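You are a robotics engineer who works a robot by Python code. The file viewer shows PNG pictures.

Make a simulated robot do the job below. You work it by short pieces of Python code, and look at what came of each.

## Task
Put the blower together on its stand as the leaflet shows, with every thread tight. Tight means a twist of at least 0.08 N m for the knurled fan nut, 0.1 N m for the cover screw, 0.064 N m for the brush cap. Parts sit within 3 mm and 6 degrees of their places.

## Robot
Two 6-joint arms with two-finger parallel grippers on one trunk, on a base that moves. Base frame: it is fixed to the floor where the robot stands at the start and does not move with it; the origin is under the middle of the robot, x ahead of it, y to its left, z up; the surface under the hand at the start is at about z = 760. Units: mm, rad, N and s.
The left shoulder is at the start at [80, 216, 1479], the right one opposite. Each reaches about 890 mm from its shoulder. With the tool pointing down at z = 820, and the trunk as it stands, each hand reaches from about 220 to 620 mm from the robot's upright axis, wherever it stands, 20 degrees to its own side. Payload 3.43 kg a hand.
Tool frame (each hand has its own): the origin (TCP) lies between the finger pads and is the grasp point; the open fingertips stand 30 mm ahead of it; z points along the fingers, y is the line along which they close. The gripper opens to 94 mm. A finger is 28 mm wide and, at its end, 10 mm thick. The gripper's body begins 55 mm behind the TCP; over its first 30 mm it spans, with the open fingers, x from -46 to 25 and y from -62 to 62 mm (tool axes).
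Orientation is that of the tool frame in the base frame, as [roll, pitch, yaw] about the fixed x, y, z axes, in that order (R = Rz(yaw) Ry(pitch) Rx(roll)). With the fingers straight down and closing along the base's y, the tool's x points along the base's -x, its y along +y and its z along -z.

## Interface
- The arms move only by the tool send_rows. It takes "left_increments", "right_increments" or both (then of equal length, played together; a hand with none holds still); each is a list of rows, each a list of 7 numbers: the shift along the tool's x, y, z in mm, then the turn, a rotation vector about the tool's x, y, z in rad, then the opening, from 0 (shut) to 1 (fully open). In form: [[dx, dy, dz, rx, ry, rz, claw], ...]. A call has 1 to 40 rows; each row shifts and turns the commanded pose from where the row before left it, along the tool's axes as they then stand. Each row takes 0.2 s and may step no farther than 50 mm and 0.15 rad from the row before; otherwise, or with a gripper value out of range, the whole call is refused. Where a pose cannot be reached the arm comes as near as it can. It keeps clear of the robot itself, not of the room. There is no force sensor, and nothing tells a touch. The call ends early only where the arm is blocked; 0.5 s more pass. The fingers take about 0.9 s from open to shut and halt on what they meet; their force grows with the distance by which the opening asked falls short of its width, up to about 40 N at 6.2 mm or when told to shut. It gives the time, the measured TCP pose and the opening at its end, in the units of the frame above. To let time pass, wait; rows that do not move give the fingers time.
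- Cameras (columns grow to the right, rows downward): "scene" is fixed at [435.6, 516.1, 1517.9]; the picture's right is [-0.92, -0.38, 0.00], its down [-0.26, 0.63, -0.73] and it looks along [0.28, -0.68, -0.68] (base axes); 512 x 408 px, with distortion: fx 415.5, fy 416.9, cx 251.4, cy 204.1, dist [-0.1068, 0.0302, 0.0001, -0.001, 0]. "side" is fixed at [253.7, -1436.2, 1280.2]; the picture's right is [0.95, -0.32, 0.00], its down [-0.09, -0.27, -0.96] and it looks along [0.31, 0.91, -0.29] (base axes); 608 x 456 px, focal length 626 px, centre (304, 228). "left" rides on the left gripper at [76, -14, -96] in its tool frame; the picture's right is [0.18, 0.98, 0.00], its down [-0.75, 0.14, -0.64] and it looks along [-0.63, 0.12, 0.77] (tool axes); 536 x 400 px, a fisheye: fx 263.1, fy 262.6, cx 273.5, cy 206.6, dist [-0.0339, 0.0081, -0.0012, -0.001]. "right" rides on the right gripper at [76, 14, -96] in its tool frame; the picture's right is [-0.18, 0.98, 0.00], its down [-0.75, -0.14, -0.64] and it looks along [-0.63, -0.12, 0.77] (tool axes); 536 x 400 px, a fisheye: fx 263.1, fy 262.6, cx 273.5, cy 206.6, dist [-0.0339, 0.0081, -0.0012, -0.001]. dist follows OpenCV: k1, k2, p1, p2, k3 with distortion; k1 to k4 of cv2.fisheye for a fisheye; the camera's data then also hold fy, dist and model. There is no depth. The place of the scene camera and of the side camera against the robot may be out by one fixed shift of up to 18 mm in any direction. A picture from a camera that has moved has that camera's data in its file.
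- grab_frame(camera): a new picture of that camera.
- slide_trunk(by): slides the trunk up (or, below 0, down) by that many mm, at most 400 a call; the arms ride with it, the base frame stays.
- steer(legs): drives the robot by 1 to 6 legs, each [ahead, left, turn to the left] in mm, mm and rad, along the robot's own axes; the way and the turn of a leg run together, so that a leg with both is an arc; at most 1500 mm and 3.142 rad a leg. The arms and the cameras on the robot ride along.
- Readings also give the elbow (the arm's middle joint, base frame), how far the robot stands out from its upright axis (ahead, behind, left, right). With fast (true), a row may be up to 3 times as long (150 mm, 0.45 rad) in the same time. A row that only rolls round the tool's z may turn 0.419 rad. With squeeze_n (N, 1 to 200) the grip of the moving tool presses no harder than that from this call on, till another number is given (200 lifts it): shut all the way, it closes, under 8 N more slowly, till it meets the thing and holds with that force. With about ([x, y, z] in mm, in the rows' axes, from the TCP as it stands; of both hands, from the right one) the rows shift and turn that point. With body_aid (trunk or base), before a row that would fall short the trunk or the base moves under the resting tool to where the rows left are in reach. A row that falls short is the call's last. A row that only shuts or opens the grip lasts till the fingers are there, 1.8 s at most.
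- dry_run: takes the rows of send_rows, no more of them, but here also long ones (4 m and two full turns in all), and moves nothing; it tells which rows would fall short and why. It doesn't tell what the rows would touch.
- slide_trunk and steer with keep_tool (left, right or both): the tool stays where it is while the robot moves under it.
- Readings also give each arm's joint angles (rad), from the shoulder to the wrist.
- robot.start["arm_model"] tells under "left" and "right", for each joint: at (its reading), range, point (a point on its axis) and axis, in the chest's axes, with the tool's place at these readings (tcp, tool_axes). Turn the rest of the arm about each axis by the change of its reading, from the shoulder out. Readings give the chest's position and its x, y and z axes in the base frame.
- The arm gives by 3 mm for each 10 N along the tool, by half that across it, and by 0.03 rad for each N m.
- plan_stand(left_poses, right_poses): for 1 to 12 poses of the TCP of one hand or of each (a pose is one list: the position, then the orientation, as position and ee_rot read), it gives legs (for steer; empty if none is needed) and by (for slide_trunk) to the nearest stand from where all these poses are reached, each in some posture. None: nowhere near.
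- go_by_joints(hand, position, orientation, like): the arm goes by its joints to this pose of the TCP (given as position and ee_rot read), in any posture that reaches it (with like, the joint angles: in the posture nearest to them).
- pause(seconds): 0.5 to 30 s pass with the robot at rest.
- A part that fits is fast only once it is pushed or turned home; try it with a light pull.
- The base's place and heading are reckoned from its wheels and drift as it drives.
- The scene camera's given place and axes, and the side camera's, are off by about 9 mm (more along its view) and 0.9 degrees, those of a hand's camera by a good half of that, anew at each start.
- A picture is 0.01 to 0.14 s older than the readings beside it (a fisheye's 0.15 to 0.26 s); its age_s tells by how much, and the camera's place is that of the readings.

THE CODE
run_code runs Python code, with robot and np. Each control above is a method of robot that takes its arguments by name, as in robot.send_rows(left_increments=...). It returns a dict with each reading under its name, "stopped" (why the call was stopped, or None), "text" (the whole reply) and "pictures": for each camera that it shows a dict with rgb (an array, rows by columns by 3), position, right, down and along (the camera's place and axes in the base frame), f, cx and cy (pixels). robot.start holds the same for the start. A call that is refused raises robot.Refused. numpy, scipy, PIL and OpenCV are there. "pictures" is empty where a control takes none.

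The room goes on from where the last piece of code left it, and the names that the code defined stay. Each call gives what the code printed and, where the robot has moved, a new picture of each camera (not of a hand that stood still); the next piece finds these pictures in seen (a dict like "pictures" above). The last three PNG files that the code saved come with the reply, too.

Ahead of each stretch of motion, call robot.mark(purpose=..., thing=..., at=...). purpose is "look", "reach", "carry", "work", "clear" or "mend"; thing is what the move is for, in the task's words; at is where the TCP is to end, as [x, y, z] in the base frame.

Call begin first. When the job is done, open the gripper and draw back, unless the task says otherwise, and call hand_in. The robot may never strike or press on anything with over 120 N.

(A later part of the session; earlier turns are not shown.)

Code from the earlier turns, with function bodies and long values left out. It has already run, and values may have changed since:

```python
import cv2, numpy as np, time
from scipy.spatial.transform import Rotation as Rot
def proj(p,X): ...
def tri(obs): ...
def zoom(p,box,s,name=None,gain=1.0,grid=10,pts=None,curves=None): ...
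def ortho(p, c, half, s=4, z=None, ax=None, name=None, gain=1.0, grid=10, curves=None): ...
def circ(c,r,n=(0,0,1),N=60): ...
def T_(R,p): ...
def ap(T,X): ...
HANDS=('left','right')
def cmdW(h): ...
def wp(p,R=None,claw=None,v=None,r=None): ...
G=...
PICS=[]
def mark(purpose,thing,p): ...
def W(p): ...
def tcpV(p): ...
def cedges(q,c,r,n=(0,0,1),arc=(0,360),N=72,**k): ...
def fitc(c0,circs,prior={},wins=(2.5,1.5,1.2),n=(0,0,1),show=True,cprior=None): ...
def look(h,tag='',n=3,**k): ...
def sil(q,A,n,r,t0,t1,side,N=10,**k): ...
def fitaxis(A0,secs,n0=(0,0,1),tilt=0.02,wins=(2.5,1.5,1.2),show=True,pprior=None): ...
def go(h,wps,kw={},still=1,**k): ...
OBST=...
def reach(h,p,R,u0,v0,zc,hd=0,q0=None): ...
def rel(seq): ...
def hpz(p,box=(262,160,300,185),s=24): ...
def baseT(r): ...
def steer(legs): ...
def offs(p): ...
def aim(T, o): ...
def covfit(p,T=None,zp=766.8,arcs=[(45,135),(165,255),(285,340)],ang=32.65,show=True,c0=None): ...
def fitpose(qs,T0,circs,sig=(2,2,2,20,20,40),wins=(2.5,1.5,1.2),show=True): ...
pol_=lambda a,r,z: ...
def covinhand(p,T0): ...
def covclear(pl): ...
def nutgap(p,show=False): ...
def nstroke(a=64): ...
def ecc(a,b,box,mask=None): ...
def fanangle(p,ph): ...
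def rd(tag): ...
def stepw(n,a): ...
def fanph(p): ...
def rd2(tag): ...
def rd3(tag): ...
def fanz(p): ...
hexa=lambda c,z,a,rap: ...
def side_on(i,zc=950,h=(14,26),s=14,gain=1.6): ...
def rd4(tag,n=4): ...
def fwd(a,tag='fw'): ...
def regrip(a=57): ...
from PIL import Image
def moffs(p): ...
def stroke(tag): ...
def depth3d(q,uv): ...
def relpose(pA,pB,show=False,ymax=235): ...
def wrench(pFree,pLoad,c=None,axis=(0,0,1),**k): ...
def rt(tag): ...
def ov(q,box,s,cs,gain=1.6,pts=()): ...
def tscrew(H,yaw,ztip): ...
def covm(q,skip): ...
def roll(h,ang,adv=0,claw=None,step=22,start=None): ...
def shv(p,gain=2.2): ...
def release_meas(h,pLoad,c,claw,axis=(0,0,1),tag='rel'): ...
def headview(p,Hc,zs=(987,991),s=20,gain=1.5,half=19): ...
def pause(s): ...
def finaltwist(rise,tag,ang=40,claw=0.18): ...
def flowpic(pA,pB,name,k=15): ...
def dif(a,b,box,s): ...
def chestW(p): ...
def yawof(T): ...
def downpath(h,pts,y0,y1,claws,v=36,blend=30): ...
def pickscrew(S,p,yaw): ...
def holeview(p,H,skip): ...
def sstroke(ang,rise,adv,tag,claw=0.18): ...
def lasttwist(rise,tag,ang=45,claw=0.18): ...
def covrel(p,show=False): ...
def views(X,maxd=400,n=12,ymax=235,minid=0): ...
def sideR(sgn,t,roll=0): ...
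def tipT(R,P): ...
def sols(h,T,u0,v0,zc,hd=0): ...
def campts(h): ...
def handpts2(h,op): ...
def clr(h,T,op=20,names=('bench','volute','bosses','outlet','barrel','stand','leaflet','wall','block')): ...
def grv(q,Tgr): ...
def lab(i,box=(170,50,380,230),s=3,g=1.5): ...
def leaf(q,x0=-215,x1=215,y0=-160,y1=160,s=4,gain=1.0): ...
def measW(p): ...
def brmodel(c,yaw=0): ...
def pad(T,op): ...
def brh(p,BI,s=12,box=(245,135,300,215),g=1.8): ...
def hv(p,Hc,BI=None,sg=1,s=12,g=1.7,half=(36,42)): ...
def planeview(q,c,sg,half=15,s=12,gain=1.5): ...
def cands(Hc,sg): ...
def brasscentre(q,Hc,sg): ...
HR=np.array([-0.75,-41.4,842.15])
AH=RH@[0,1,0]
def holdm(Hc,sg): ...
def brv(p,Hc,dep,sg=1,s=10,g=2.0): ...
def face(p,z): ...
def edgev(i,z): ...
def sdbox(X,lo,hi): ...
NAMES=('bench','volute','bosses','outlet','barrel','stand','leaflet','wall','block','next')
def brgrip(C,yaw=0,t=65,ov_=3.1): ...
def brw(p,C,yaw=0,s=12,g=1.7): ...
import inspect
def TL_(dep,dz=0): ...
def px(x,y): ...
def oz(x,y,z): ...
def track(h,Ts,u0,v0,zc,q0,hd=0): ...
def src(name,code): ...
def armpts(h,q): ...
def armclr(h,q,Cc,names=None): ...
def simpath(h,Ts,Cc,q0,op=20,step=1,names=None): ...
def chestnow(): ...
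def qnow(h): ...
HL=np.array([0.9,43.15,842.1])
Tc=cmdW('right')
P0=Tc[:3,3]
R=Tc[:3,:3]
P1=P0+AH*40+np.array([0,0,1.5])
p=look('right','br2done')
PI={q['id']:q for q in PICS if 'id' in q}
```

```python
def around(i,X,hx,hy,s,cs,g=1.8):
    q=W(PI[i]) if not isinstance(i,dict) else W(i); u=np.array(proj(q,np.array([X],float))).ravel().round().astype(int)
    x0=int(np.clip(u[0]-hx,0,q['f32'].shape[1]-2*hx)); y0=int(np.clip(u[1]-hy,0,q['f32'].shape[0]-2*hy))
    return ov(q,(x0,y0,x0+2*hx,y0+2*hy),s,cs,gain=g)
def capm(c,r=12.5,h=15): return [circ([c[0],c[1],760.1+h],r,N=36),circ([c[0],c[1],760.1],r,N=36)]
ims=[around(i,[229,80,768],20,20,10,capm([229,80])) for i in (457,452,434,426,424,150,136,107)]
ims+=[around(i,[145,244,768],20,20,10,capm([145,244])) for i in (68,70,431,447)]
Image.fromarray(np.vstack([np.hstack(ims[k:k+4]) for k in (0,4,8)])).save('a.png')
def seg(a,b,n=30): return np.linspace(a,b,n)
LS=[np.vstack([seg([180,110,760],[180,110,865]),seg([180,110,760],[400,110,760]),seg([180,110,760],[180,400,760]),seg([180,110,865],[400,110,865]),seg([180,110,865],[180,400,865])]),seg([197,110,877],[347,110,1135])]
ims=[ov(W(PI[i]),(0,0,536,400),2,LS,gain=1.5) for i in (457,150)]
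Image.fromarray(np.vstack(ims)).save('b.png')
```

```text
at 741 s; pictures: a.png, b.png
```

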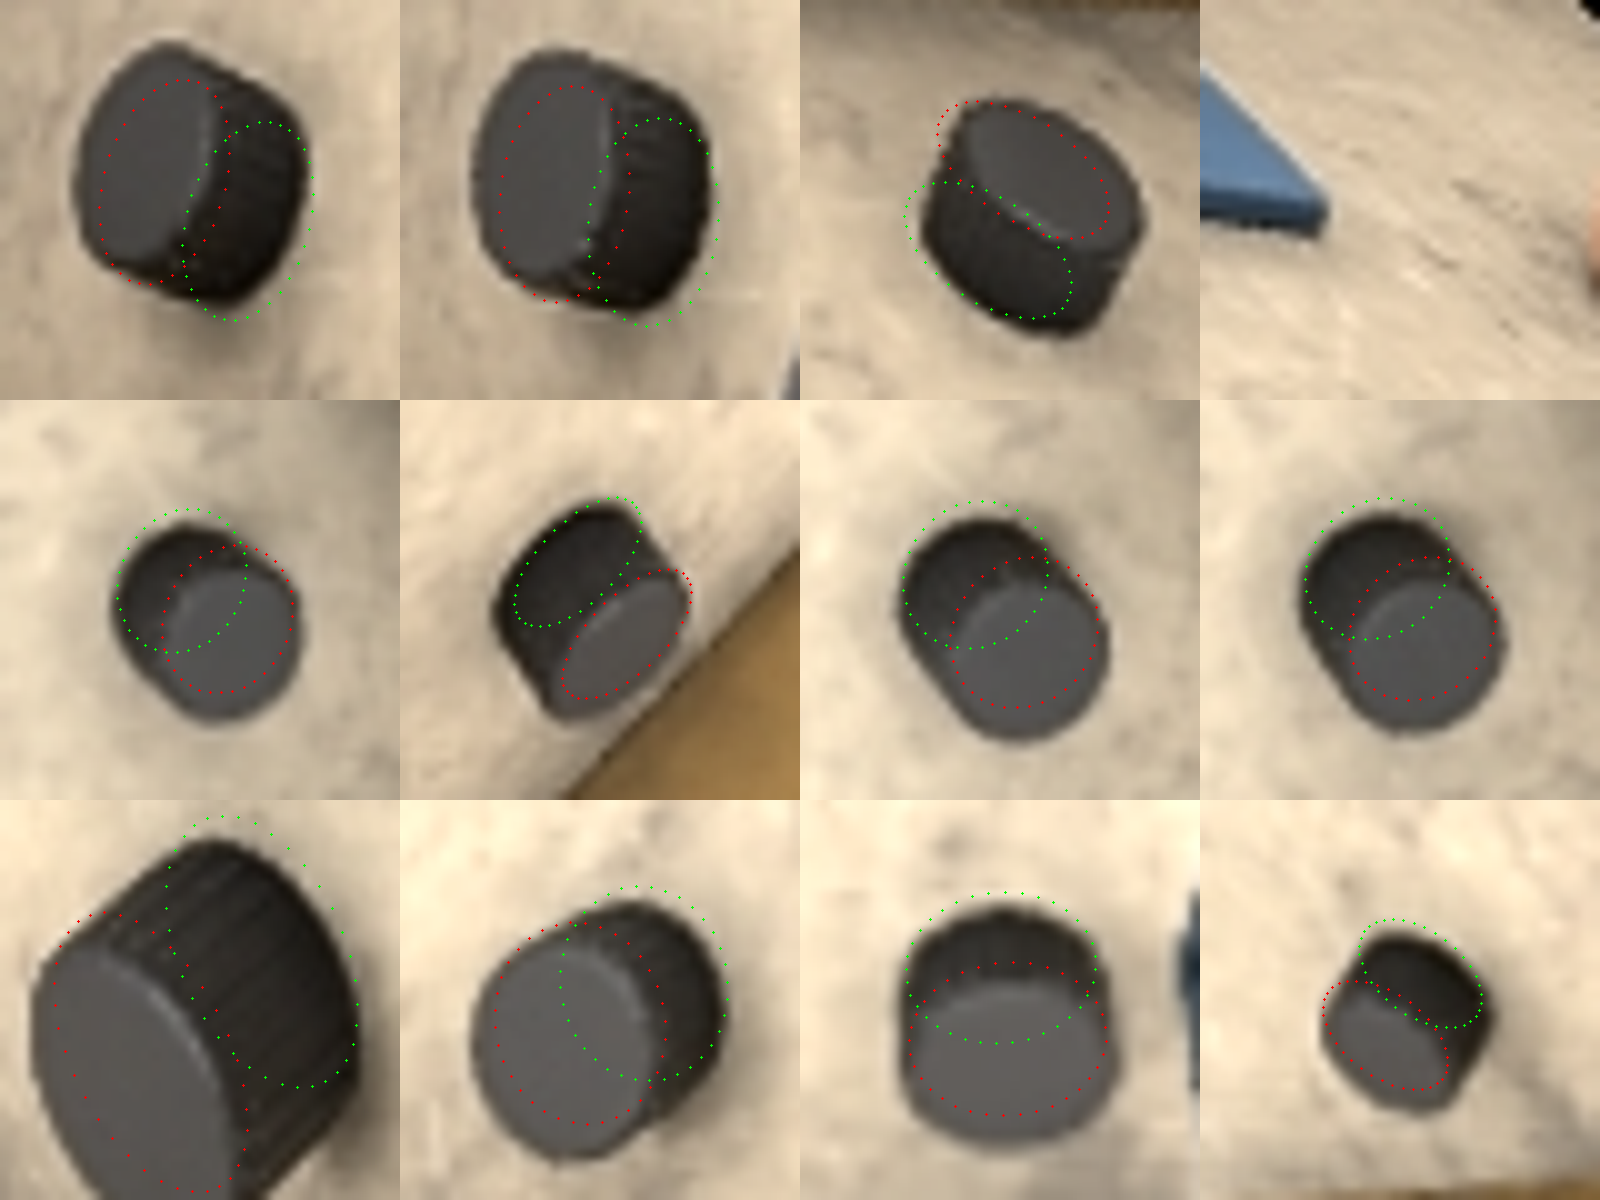

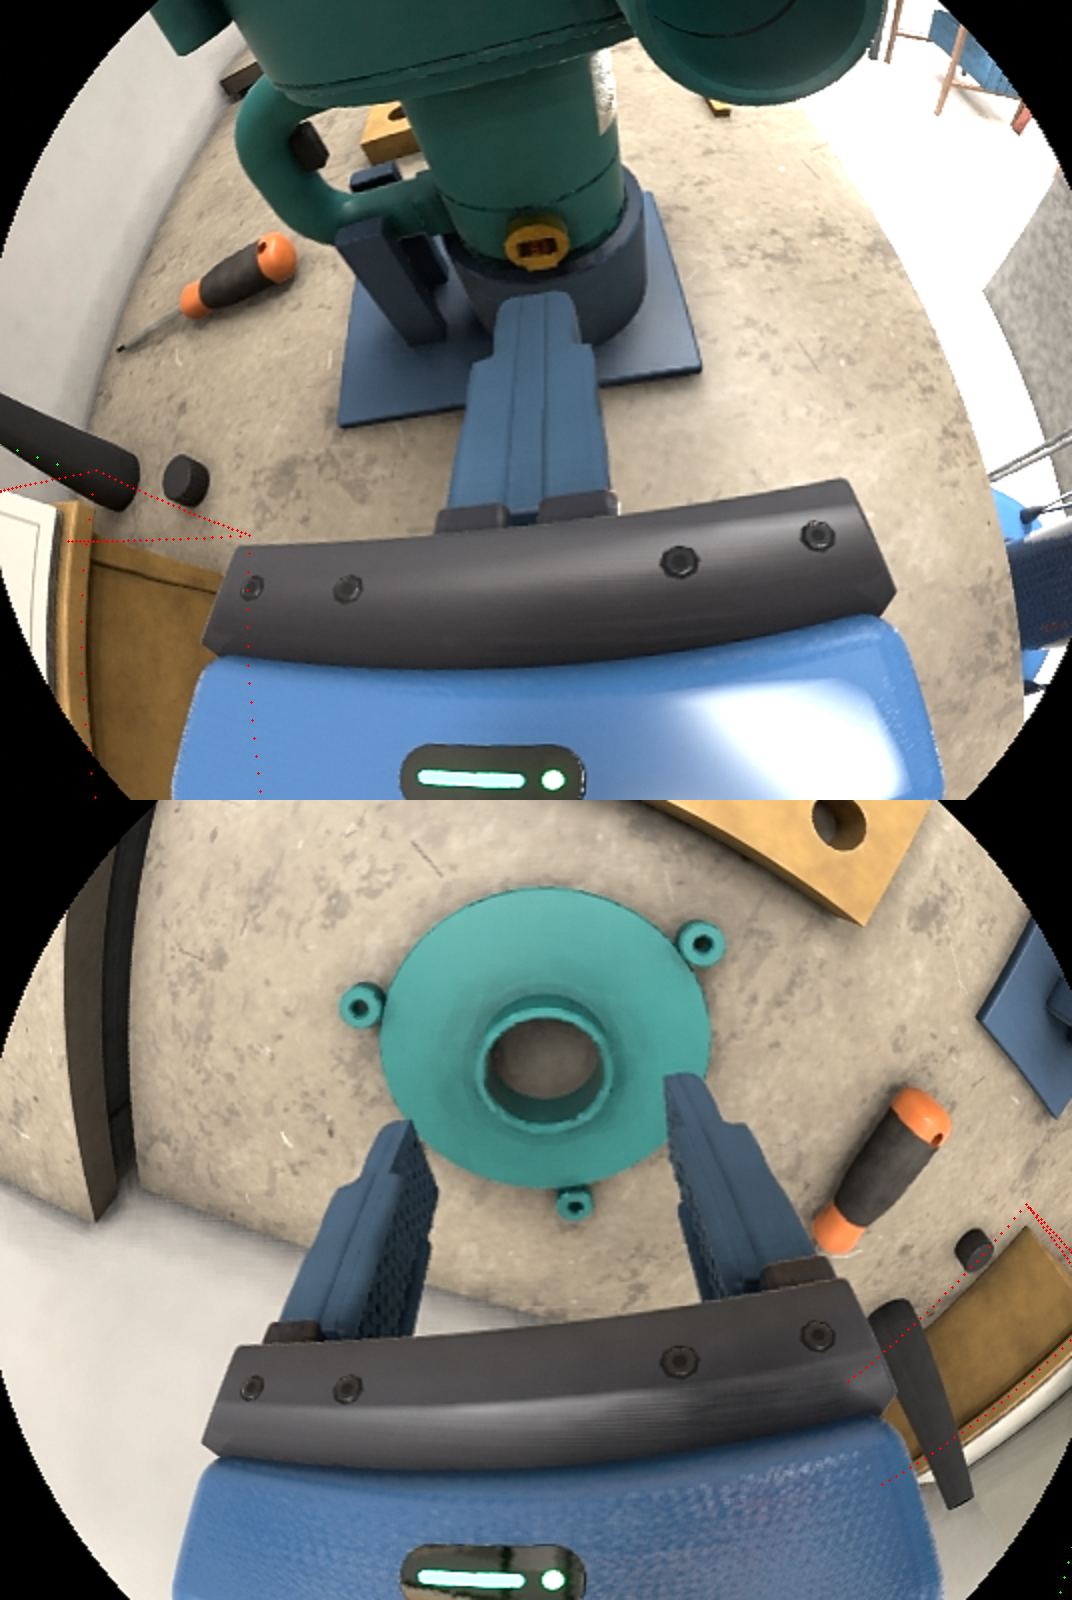

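```python
src('libB','''
from scipy.spatial import ConvexHull
def hullpts(q,P,n=60):
    uv=np.array(proj(q,P)); H=uv[ConvexHull(uv).vertices]; H=np.vstack([H,H[:1]]); s=np.r_[0,np.cumsum(np.linalg.norm(np.diff(H,axis=0),axis=1))]
    t=np.linspace(0,s[-1],n,endpoint=False); X=np.c_[np.interp(t,s,H[:,0]),np.interp(t,s,H[:,1])]
    d=np.c_[np.interp((t+0.7)%s[-1],s,H[:,0]),np.interp((t+0.7)%s[-1],s,H[:,1])]-np.c_[np.interp((t-0.7)%s[-1],s,H[:,0]),np.interp((t-0.7)%s[-1],s,H[:,1])]
    d/=np.linalg.norm(d,axis=1)[:,None]; return X,np.c_[d[:,1],-d[:,0]]
def findedge(g,X,N,win,minc=12,pol=1):
    t=np.arange(-win-2,win+2.01,0.125); out=[];ok=[]
    for x,n in zip(X,N):
        pr=map_coordinates(g,[x[1]+t*n[1],x[0]+t*n[0]],order=3,mode='nearest',prefilter=False); d=np.gradient(pr,t)*pol
        m=abs(t)<=win; k=np.argmax(np.where(m,d,-1e9)); w=np.clip(d-0.5*d[k],0,None)*(abs(t-t[k])<1.5)
        if d[k]<minc/2 or abs(t[k])>win-0.1: out.append(x); ok.append(False); continue
        out.append(x+n*(w*t).sum()/w.sum()); ok.append(True)
    return np.array(out),np.array(ok)
def hulldist(q,P,E):
    uv=np.array(proj(q,P)); eq=ConvexHull(uv).equations; return (E@eq[:,:2].T+eq[:,2]).max(1)
def silfit(qs,model,x0,sig,wins=(4,2,1.2),masks=None,show=True,n=60,lin=True):
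    x=np.array(x0,float); gs=[((q['f32']/255.)**(2.2 if lin else 1)).mean(2)**(1/2.2 if lin else 1)*255 for q in qs]
    for win in wins:
        Es=[]
        for k,(q,g) in enumerate(zip(qs,gs)):
            X,N=hullpts(q,model(x),n); E,ok=findedge(g,X,N,win)
            if masks and masks[k] is not None: ok&=masks[k](E)
            Es.append(E[ok])
        def res(y): return np.concatenate([hulldist(q,model(y),E)/0.25 for q,E in zip(qs,Es) if len(E)]+[(y-x0)/sig])
        s=least_squares(res,x,loss='soft_l1',diff_step=None); x=s.x
    if show: print(x.round(2),'sd',np.sqrt(np.diag(np.linalg.inv(s.jac.T@s.jac))).round(2),[(len(E),round(float(np.median(abs(hulldist(q,model(x),E)))),2)) for q,E in zip(qs,Es) if len(E)])
    return x,Es
''')
mod=lambda x: np.vstack([circ([x[0],x[1],760.1+x[3]],x[2],N=90),circ([x[0],x[1],760.1],x[2],N=90)])
xa,_=silfit([W(PI[i]) for i in (457,452,434,424,150,136,107)],mod,np.array([231,78.5,13,16.]),np.array([5,5,2,3.]))
xb,_=silfit([W(PI[i]) for i in (68,70,431,447)],mod,np.array([147,244,13,16.]),np.array([5,5,2,3.]))
ims=[around(i,[229,80,768],20,20,10,capm(xa,xa[2],xa[3])) for i in (457,434,424,150)]
ims+=[around(i,[145,244,768],20,20,10,capm(xb,xb[2],xb[3])) for i in (68,70,431,447)]
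Image.fromarray(np.vstack([np.hstack(ims[k:k+4]) for k in (0,4)])).save('a.png')
ims=[ov(W(PI[i]),(0,0,536,400),1,[],gain=1.5) for i in (424,136,434,431,425,102)]
Image.fromarray(np.vstack([np.hstack(ims[:3]),np.hstack(ims[3:])])).save('b.png')
```

```text
[231.63  77.41  13.84  16.89] sd [0.05 0.04 0.03 0.07] [(60, 0.13), (60, 0.15), (60, 0.11), (60, 0.13), (60, 0.26), (60, 0.15), (60, 0.16)]
[148.49 243.38  13.84  16.9 ] sd [0.06 0.06 0.04 0.1 ] [(60, 0.24), (60, 0.11), (60, 0.19), (60, 0.16)]
at 741 s; pictures: a.png, b.png
```

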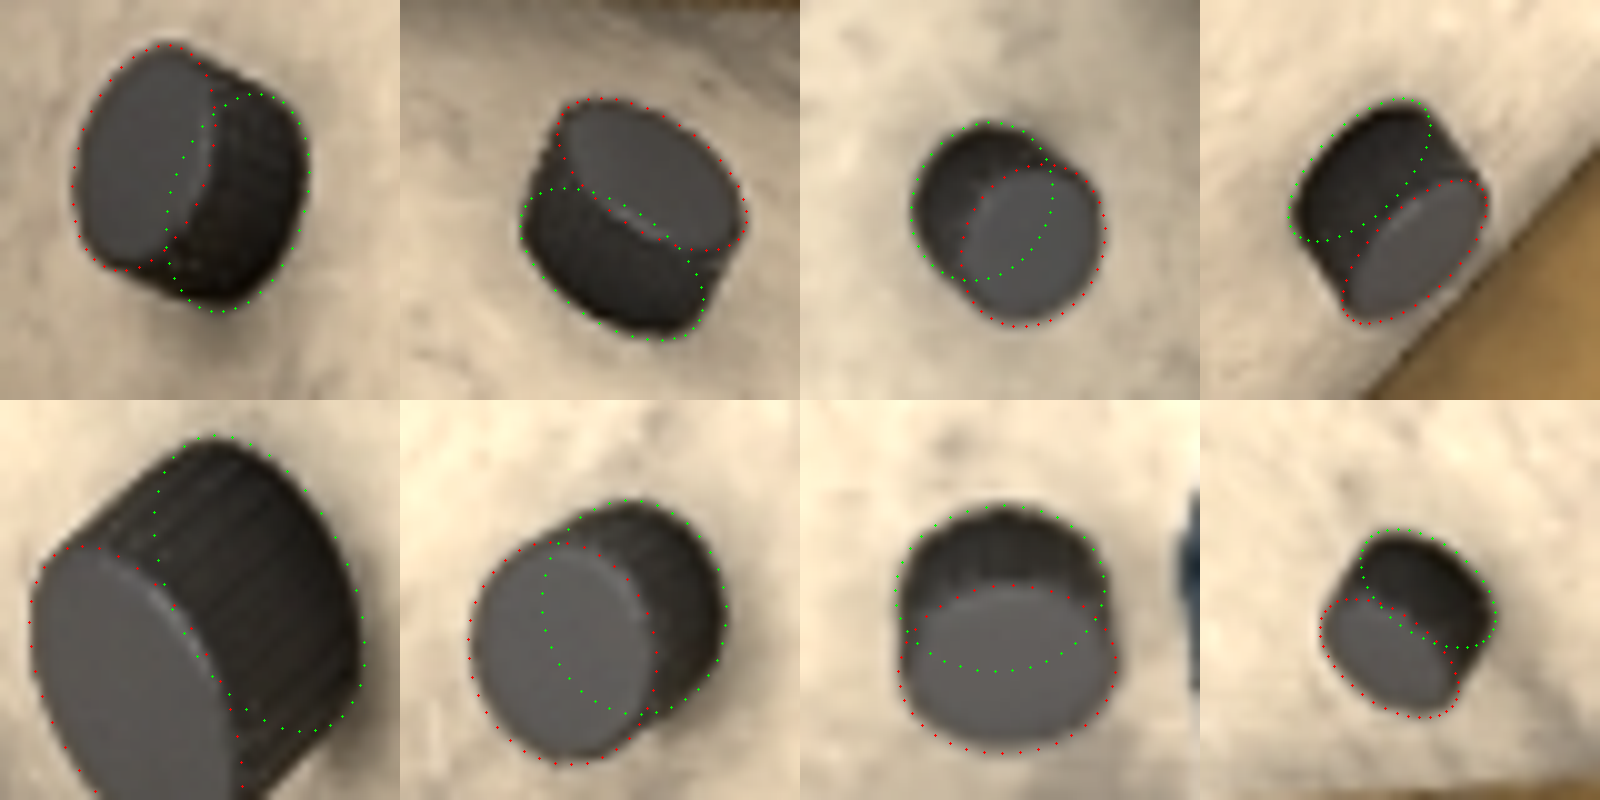

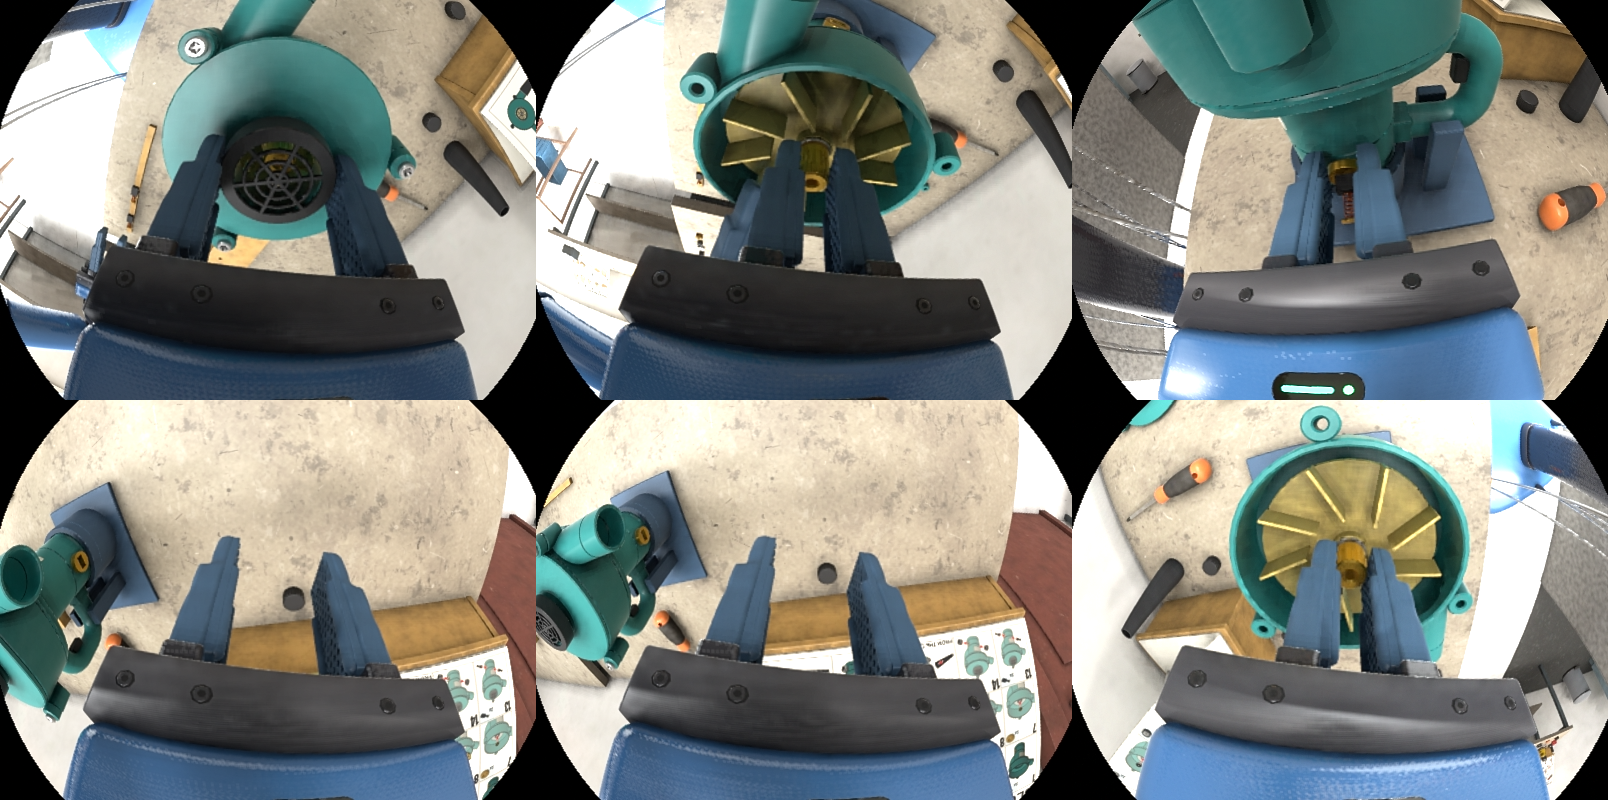

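```python
CA=np.array([231.6,77.4,760.1]); CB=np.array([148.5,243.4,760.1])
def nozm(x): return np.vstack([circ([x[0],x[1],760.1],x[2],N=72),circ([x[0],x[1],760.1+x[3]],x[2],N=72),circ([x[0],x[1],760.1+x[4]],x[5],N=72)])
x0=np.array([319,68,20.5,25,160,10.])
def lsm(u,v,z,uo=8,vo=8):
    return [np.vstack([seg([u,v,760],[u,v,z-10]),seg([u,v,760],[400,v,760]),seg([u,v,760],[u,400,760])]),np.vstack([seg([u-uo,v-vo,z],[400,v-vo,z]),seg([u-uo,v-vo,z],[u-uo,400,z])]),seg([200,135,877],[347,135,1135]),nozm(x0)]
LS=lsm(193,130,868)
ims=[ov(W(PI[424]),(416,20,536,230),4,LS),ov(W(PI[102]),(20,120,140,330),4,LS),ov(W(PI[150]),(416,180,536,390),4,LS),ov(W(PI[457]),(0,170,120,380),4,LS)]
Image.fromarray(np.hstack(ims)).save('a.png')
```

```text
at 741 s; pictures: a.png
```

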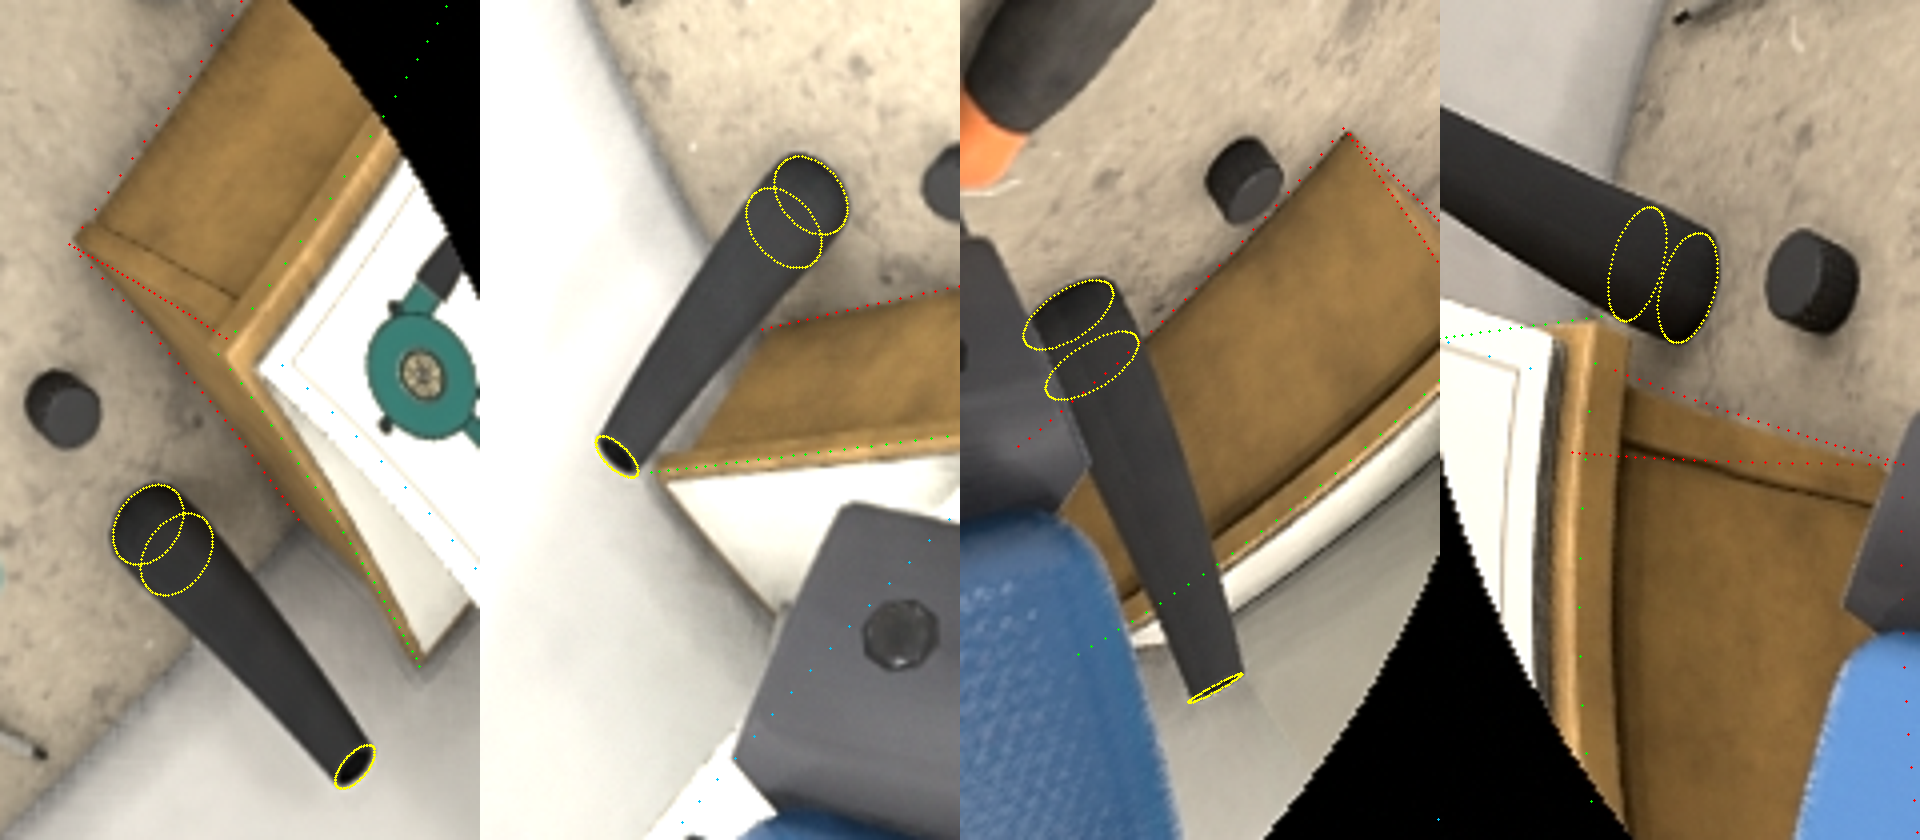

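```python
res_=[]
for i,pp_ in PI.items():
    try:
        q=W(pp_)
    except Exception as e: continue
    for h in ('left','right'):
        if h==pp_['cam']: continue
        r=pp_['r']; T=G['TWO'][pp_['stand']]@T_(Rot.from_euler('xyz',r[h+'_ee_rot']).as_matrix(),np.array(r[h+'_position']))
        X=ap(T,[-35,0,-75]); d=X-q['position']; dist=np.linalg.norm(d); c=d@q['along']/dist
        if c<0.5: continue
        u=np.array(proj(q,np.array([X]))).ravel(); Hh_,Ww=q['f32'].shape[:2]
        if not(15<u[0]<Ww-15 and 15<u[1]<Hh_-15): continue
        if pp_['cam'] in HANDS and u[1]>230 and 70<u[0]<470: continue
        dl_=T[:3,:3].T@(d/dist); f_=263 if pp_['cam'] in HANDS else (415 if pp_['cam']=='scene' else 626)
        res_.append((round(dist/f_,2),i,pp_['cam'],h,dl_.round(2).tolist(),u.round().tolist(),T))
res_.sort(key=lambda t:t[0])
for r_ in res_[:40]: print(r_[:6])
```

```text
(np.float64(0.93), 51, 'left', 'right', [0.09, -0.74, 0.67], [48.0, 83.0])
(np.float64(0.99), 50, 'left', 'right', [0.09, -0.7, 0.71], [63.0, 74.0])
(np.float64(1.31), 11, 'side', 'right', [0.37, 0.91, 0.21], [154.0, 183.0])
(np.float64(1.31), 14, 'side', 'right', [0.37, 0.91, 0.21], [154.0, 183.0])
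(np.float64(1.32), 7, 'side', 'right', [0.37, 0.9, 0.24], [156.0, 206.0])
(np.float64(1.52), 72, 'side', 'right', [0.05, 0.98, 0.19], [255.0, 171.0])
(np.float64(1.52), 86, 'side', 'right', [0.05, 0.98, 0.19], [255.0, 171.0])
(np.float64(1.52), 106, 'side', 'right', [0.05, 0.98, 0.19], [254.0, 171.0])
(np.float64(1.55), 445, 'side', 'right', [-0.11, -0.32, 0.94], [176.0, 386.0])
(np.float64(1.56), 65, 'side', 'right', [0.05, 0.95, 0.3], [256.0, 245.0])
(np.float64(1.58), 2, 'scene', 'left', [-0.38, -0.83, 0.41], [231.0, 70.0])
(np.float64(1.6), 346, 'side', 'right', [-0.58, -0.74, 0.32], [305.0, 257.0])
(np.float64(1.62), 28, 'side', 'right', [-0.23, 0.93, 0.29], [354.0, 203.0])
(np.float64(1.64), 31, 'side', 'right', [-0.22, 0.92, 0.33], [357.0, 230.0])
(np.float64(1.66), 3, 'side', 'right', [-0.16, 0.97, 0.19], [195.0, 172.0])
(np.float64(1.76), 380, 'side', 'right', [0.66, -0.73, 0.16], [285.0, 154.0])
(np.float64(1.76), 383, 'side', 'right', [0.65, -0.74, 0.17], [282.0, 156.0])
(np.float64(1.78), 381, 'scene', 'left', [-0.67, -0.28, 0.68], [159.0, 220.0])
(np.float64(1.78), 384, 'scene', 'left', [-0.67, -0.29, 0.68], [158.0, 220.0])
(np.float64(1.78), 411, 'scene', 'left', [-0.67, -0.28, 0.68], [159.0, 220.0])
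(np.float64(1.82), 124, 'side', 'right', [-0.56, 0.44, 0.7], [281.0, 161.0])
(np.float64(1.85), 7, 'side', 'left', [0.03, 1.0, 0.03], [377.0, 68.0])
(np.float64(1.86), 65, 'side', 'left', [0.54, 0.84, 0.02], [323.0, 148.0])
(np.float64(1.89), 72, 'side', 'left', [0.41, 0.9, 0.16], [319.0, 151.0])
(np.float64(1.9), 33, 'side', 'right', [-0.2, 0.98, 0.1], [314.0, 83.0])
(np.float64(1.91), 35, 'scene', 'left', [-0.65, -0.53, 0.55], [242.0, 134.0])
(np.float64(1.91), 86, 'side', 'left', [-0.08, 0.98, 0.17], [308.0, 144.0])
(np.float64(1.92), 124, 'side', 'left', [0.31, -0.95, 0.06], [307.0, 150.0])
(np.float64(1.93), 43, 'side', 'right', [-0.31, 0.94, 0.15], [321.0, 146.0])
(np.float64(1.93), 106, 'side', 'left', [-0.27, -0.95, 0.16], [286.0, 153.0])
(np.float64(1.93), 154, 'side', 'right', [-0.39, 0.91, 0.14], [321.0, 141.0])
(np.float64(1.93), 162, 'side', 'right', [-0.38, 0.91, 0.16], [322.0, 148.0])
(np.float64(1.93), 164, 'side', 'right', [-0.38, 0.91, 0.16], [322.0, 148.0])
(np.float64(1.94), 413, 'side', 'right', [0.8, -0.58, 0.15], [264.0, 145.0])
(np.float64(1.96), 13, 'scene', 'left', [-0.46, -0.6, 0.65], [207.0, 193.0])
(np.float64(2.02), 11, 'side', 'left', [0.49, 0.87, -0.01], [318.0, 108.0])
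(np.float64(2.17), 444, 'scene', 'left', [-0.82, -0.21, 0.54], [211.0, 135.0])
(np.float64(2.22), 411, 'scene', 'right', [-0.42, 0.79, 0.46], [328.0, 93.0])
(np.float64(2.24), 35, 'scene', 'right', [-0.31, -0.87, 0.38], [299.0, 26.0])
(np.float64(2.28), 445, 'side', 'left', [0.42, 0.89, 0.19], [338.0, 162.0])
at 741 s; pictures: none, as the robot has not moved
```

```python
ims=[]
D={(r_[1],r_[3]):r_ for r_ in res_}
for key in ((51,'right'),(11,'right'),(72,'right'),(7,'right'),(3,'right'),(2,'left')):
    r_=D[key]; T=r_[6]; q=W(PI[key[0]])
    cs=[ap(T,seg([-46,0,-55],[-46,0,-115],7)),ap(T,seg([-25,0,-55],[-25,0,-115],7)),ap(T,np.vstack([seg([-14,0,30],[14,0,30],5),seg([0,0,30],[0,0,-205],24)]))]
    u=np.array(proj(q,ap(T,np.array([[0,0,-60.]])))).ravel().round().astype(int); hw=64
    x0=int(np.clip(u[0]-hw,0,q['f32'].shape[1]-2*hw)); y0=int(np.clip(u[1]-hw,0,q['f32'].shape[0]-2*hw))
    ims.append(ov(q,(x0,y0,x0+2*hw,y0+2*hw),5,cs,gain=1.5))
Image.fromarray(np.vstack([np.hstack(ims[:3]),np.hstack(ims[3:])])).save('a.png')
```

```text
at 741 s; pictures: a.png
```

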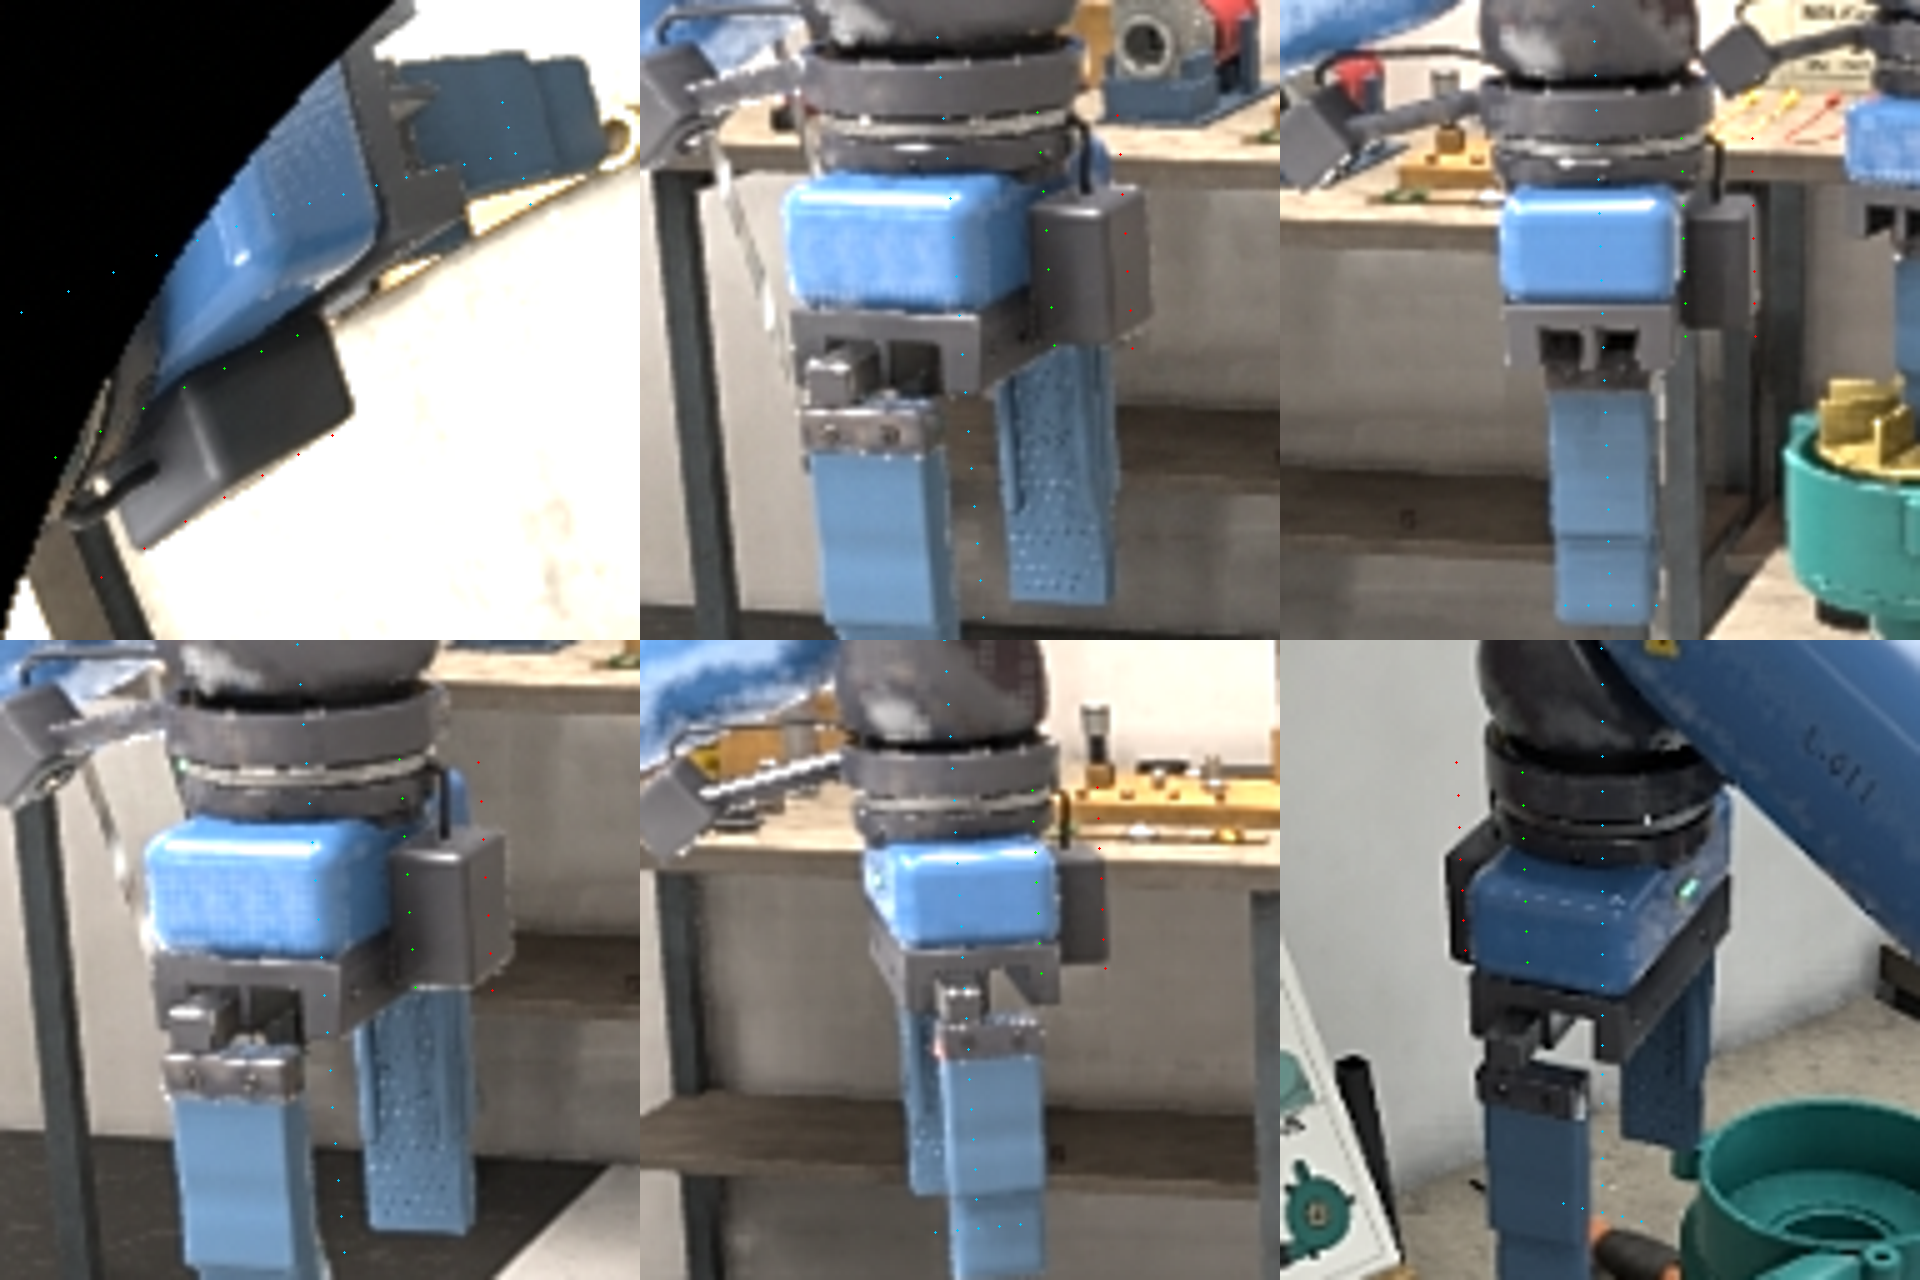

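```python
def hull_mask(f): return f
xn,En=silfit([W(PI[i]) for i in (424,102,150)],nozm,x0,np.array([3,3,2,15,4,2.]),wins=(2.5,1.5,1.2),n=120,masks=[None,None,lambda E:(E[:,1]<256)|(E[:,1]>330)])
# board corner by triangulation
def pt(i,box,s,x,y): return (W(PI[i]),np.array([box[0]+x/s-0.5,box[1]+y/s-0.5]))
try:
    print('board corner',tri([pt(424,(416,20),4,226,352),pt(457,(0,170),4,1596-1440,322)]))
    print('leaflet corner',tri([pt(424,(416,20),4,260,370),pt(457,(0,170),4,1552-1440,340)]))
    print('board back',tri([pt(424,(416,20),4,421,668),pt(102,(20,120),4,657-480,474)]))
except Exception as e: print(e)
LS=lsm(195,133,872,9,11)[:3]
ims=[ov(W(PI[431]),(200,160,536,320),4,LS),ov(W(PI[447]),(40,190,376,350),4,LS)]
Image.fromarray(np.vstack(ims)).save('a.png')
```

```text
Traceback (most recent call last):
  File "code287", line 3, in <module>
    xn,En=silfit([W(PI[i]) for i in (424,102,150)],nozm,x0,np.array([3,3,2,15,4,2.]),wins=(2.5,1.5,1.2),n=120,masks=[None,None,lambda E:(E[:,1]<256)|(E[:,1]>330)])
          ~~~~~~^^^^^^^^^^^^^^^^^^^^^^^^^^^^^^^^^^^^^^^^^^^^^^^^^^^^^^^^^^^^^^^^^^^^^^^^^^^^^^^^^^^^^^^^^^^^^^^^^^^^^^^^^^^^^^^^^^^^^^^^^^^^^^^^^^^^^^^^^^^^^^^^^^^
  File "code284", line 3, in nozm
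    def nozm(x): return np.vstack([circ([x[0],x[1],760.1],x[2],N=72),circ([x[0],x[1],760.1+x[3]],x[2],N=72),circ([x[0],x[1],760.1+x[4]],x[5],N=72)])
                                         ~^^^
IndexError: too many indices for array: array is 0-dimensional, but 1 were indexed
at 741 s; pictures: none, as the robot has not moved
```

```python
xn0=np.array([319,68,20.5,25,160,10.]); x0=xn0
xn,En=silfit([W(PI[i]) for i in (424,102,150)],nozm,xn0,np.array([3,3,2,15,4,2.]),wins=(2.5,1.5,1.2),n=120,masks=[None,None,lambda E:(E[:,1]<256)|(E[:,1]>330)])
def pt(i,box,s,x,y): return (W(PI[i]),np.array([box[0]+x/s-0.5,box[1]+y/s-0.5]))
try:
    print('board corner',tri([pt(424,(416,20),4,226,352),pt(457,(0,170),4,1596-1440,322)]))
    print('leaflet corner',tri([pt(424,(416,20),4,260,370),pt(457,(0,170),4,1552-1440,340)]))
    print('board back',tri([pt(424,(416,20),4,421,668),pt(102,(20,120),4,657-480,474)]))
except Exception as e: print(e)
LS=lsm(195,133,872,9,11)[:3]
ims=[ov(W(PI[431]),(200,160,536,320),4,LS),ov(W(PI[447]),(40,190,376,350),4,LS)]
Image.fromarray(np.vstack(ims)).save('a.png')
```

```text
[318.1   67.79  21.01  43.25 159.45   9.46] sd [0.16 0.08 0.11 1.6  0.16 0.14] [(120, 0.46), (120, 0.55), (41, 0.49)]
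board corner (array([184.96, 123.87, 869.6 ]), [array([-0.3, -0. ]), array([-0.3,  0.2])])
leaflet corner (array([196.1 , 128.44, 874.39]), [array([-0.1, -0. ]), array([-0.1,  0.1])])
board back (array([392.07, 120.9 , 871.74]), [array([-0.5, -0.6]), array([-0.5,  0.5])])
at 741 s; pictures: a.png
```

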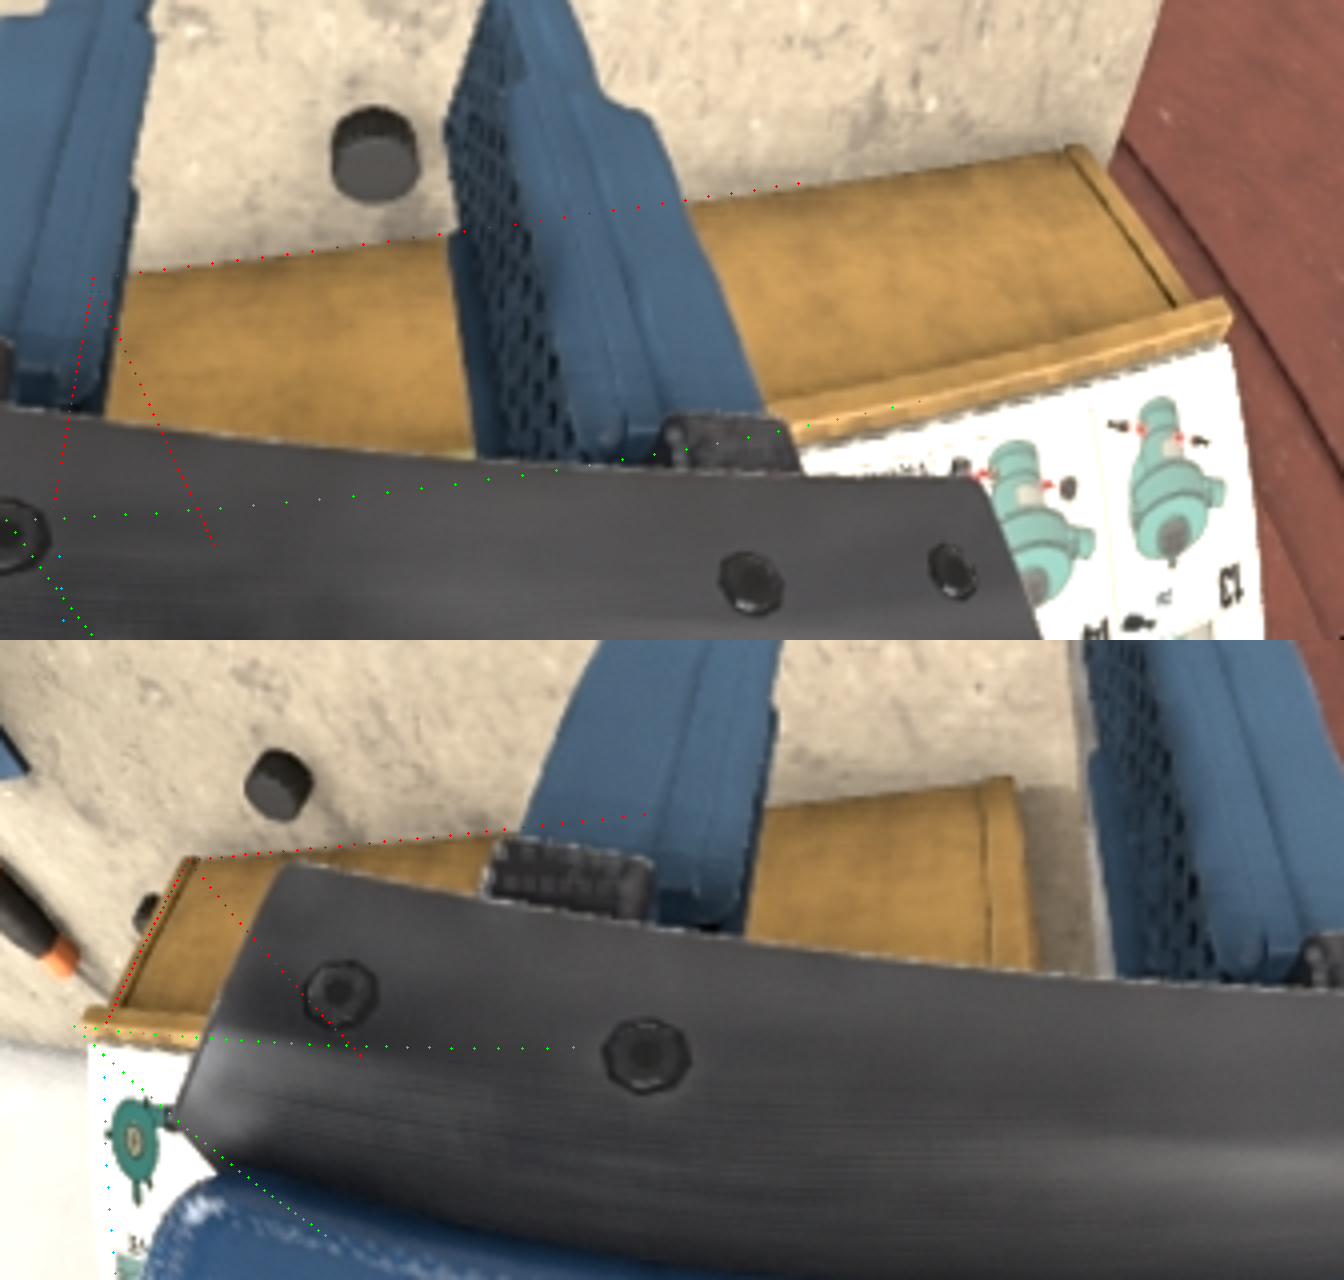

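```python
NZ=np.array([318.3,67.8,760.1])
src('libC','''
def sdcyl(X,c,a,r,t0,t1):
    a=np.array(a,float); d=X-np.array(c,float); t=d@a; rr=np.linalg.norm(d-t[:,None]*a,axis=1)
    r=r(np.clip(t,t0,t1)) if callable(r) else r
    e=np.c_[rr-r,np.maximum(t0-t,t-t1)]; return np.linalg.norm(np.maximum(e,0),axis=1)+np.minimum(e.max(1),0)
def leafd(X):
    pl=-((X[:,0]-194)*0.864-(X[:,2]-874)*0.503)
    wedge=np.maximum(sdbox(X,(190,127,865),(400,570,1140)),pl)
    return np.min([sdbox(X,(195,132,760),(400,560,860)),sdbox(X,(184,121.5,855),(400,570,872)),wedge],0)
OBST['leaflet']=leafd
OBST['volute']=lambda X: sdcyl(X,(0,0.8,0),(0,0,1),68.5,921,977)
OBST['bosses']=lambda X: np.min([sdcyl(X,(*b,0),(0,0,1),9,948,988) for b in ((-65.2,40.8),(66.8,36.9),(-2.2,-75.2))]+[sdcyl(X,(0,0.8,0),(0,0,1),27,970,1000)],0)
OBST['nozzle']=lambda X: sdcyl(X,NZ,(0,0,1),lambda t:np.interp(t,[0,40,160],[21,21,9.6]),0,160)
OBST['driver']=lambda X: sdcyl(X,(240,-63,775),(0.996,0.084,0),16,-85,135)
def surf(lo,hi,st=9):
    g=[np.linspace(a,b,max(2,int(np.ceil((b-a)/st))+1)) for a,b in zip(lo,hi)]; P=np.stack(np.meshgrid(*g,indexing='ij'),-1).reshape(-1,3)
    return P[((P==np.array(lo))|(P==np.array(hi))).any(1)]
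def hand3(h,op):
    s=1 if h=='right' else -1; o=op/2; P=[]
    for sg in (-1,1):
        for lo,hi in (((-14,o,2),(14,o+10,30)),((-16.5,o,-48),(16.5,o+15,2))):
            B=surf(lo,hi,5); B[:,1]*=sg; P.append(B)
    P+=[surf((-25,-62,-97),(25,62,-45)),surf((-46,-19,-97),(-25,19,-55),7)]
    P+=[circ([0,0,z],r,N=28) for z,r in ((-100,36),(-115,37),(-135,37),(-160,40),(-180,44),(-205,46))]
    P+=[campts(h),np.linspace([36,5*s,-125],[85,14*s,-112],8)+[0,0,5],np.linspace([36,5*s,-140],[85,14*s,-135],8)]
    return np.vstack(P)
_H3={}
def clr(h,T,op=20,names=None,lim=25):
    k=(h,round(op)); 
    if k not in _H3: _H3[k]=hand3(h,op)
    X=ap(T,_H3[k]); out={}
    for n in (names or OBST):
        d=float(OBST[n](X).min())
        if d<lim: out[n]=round(d,1)
    return out
def capgrip(Cc,yaw,e,tau,ovl=7):
    """tool pose; the cap's axis meets the middle of the gripped band at tool (-e,0,30-ovl/2); tau leans the hand towards its camera's side"""
    R=down(yaw)@Ry(tau*D2R); return T_(R,np.array(Cc)+[0,0,16.8-ovl/2]-R@np.array([-e,0,30-ovl/2]))
''')
NAMES=tuple(OBST)
for tau in (4,-4): print(tau,capgrip(CB,0,8,tau)[:3,2:].T.round(2))
```

```text
4 [[ -0.07   0.    -1.  ]
 [142.37 243.4  800.39]]
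-4 [[  0.07   0.    -1.  ]
 [138.67 243.4  799.28]]
at 741 s; pictures: none, as the robot has not moved
```

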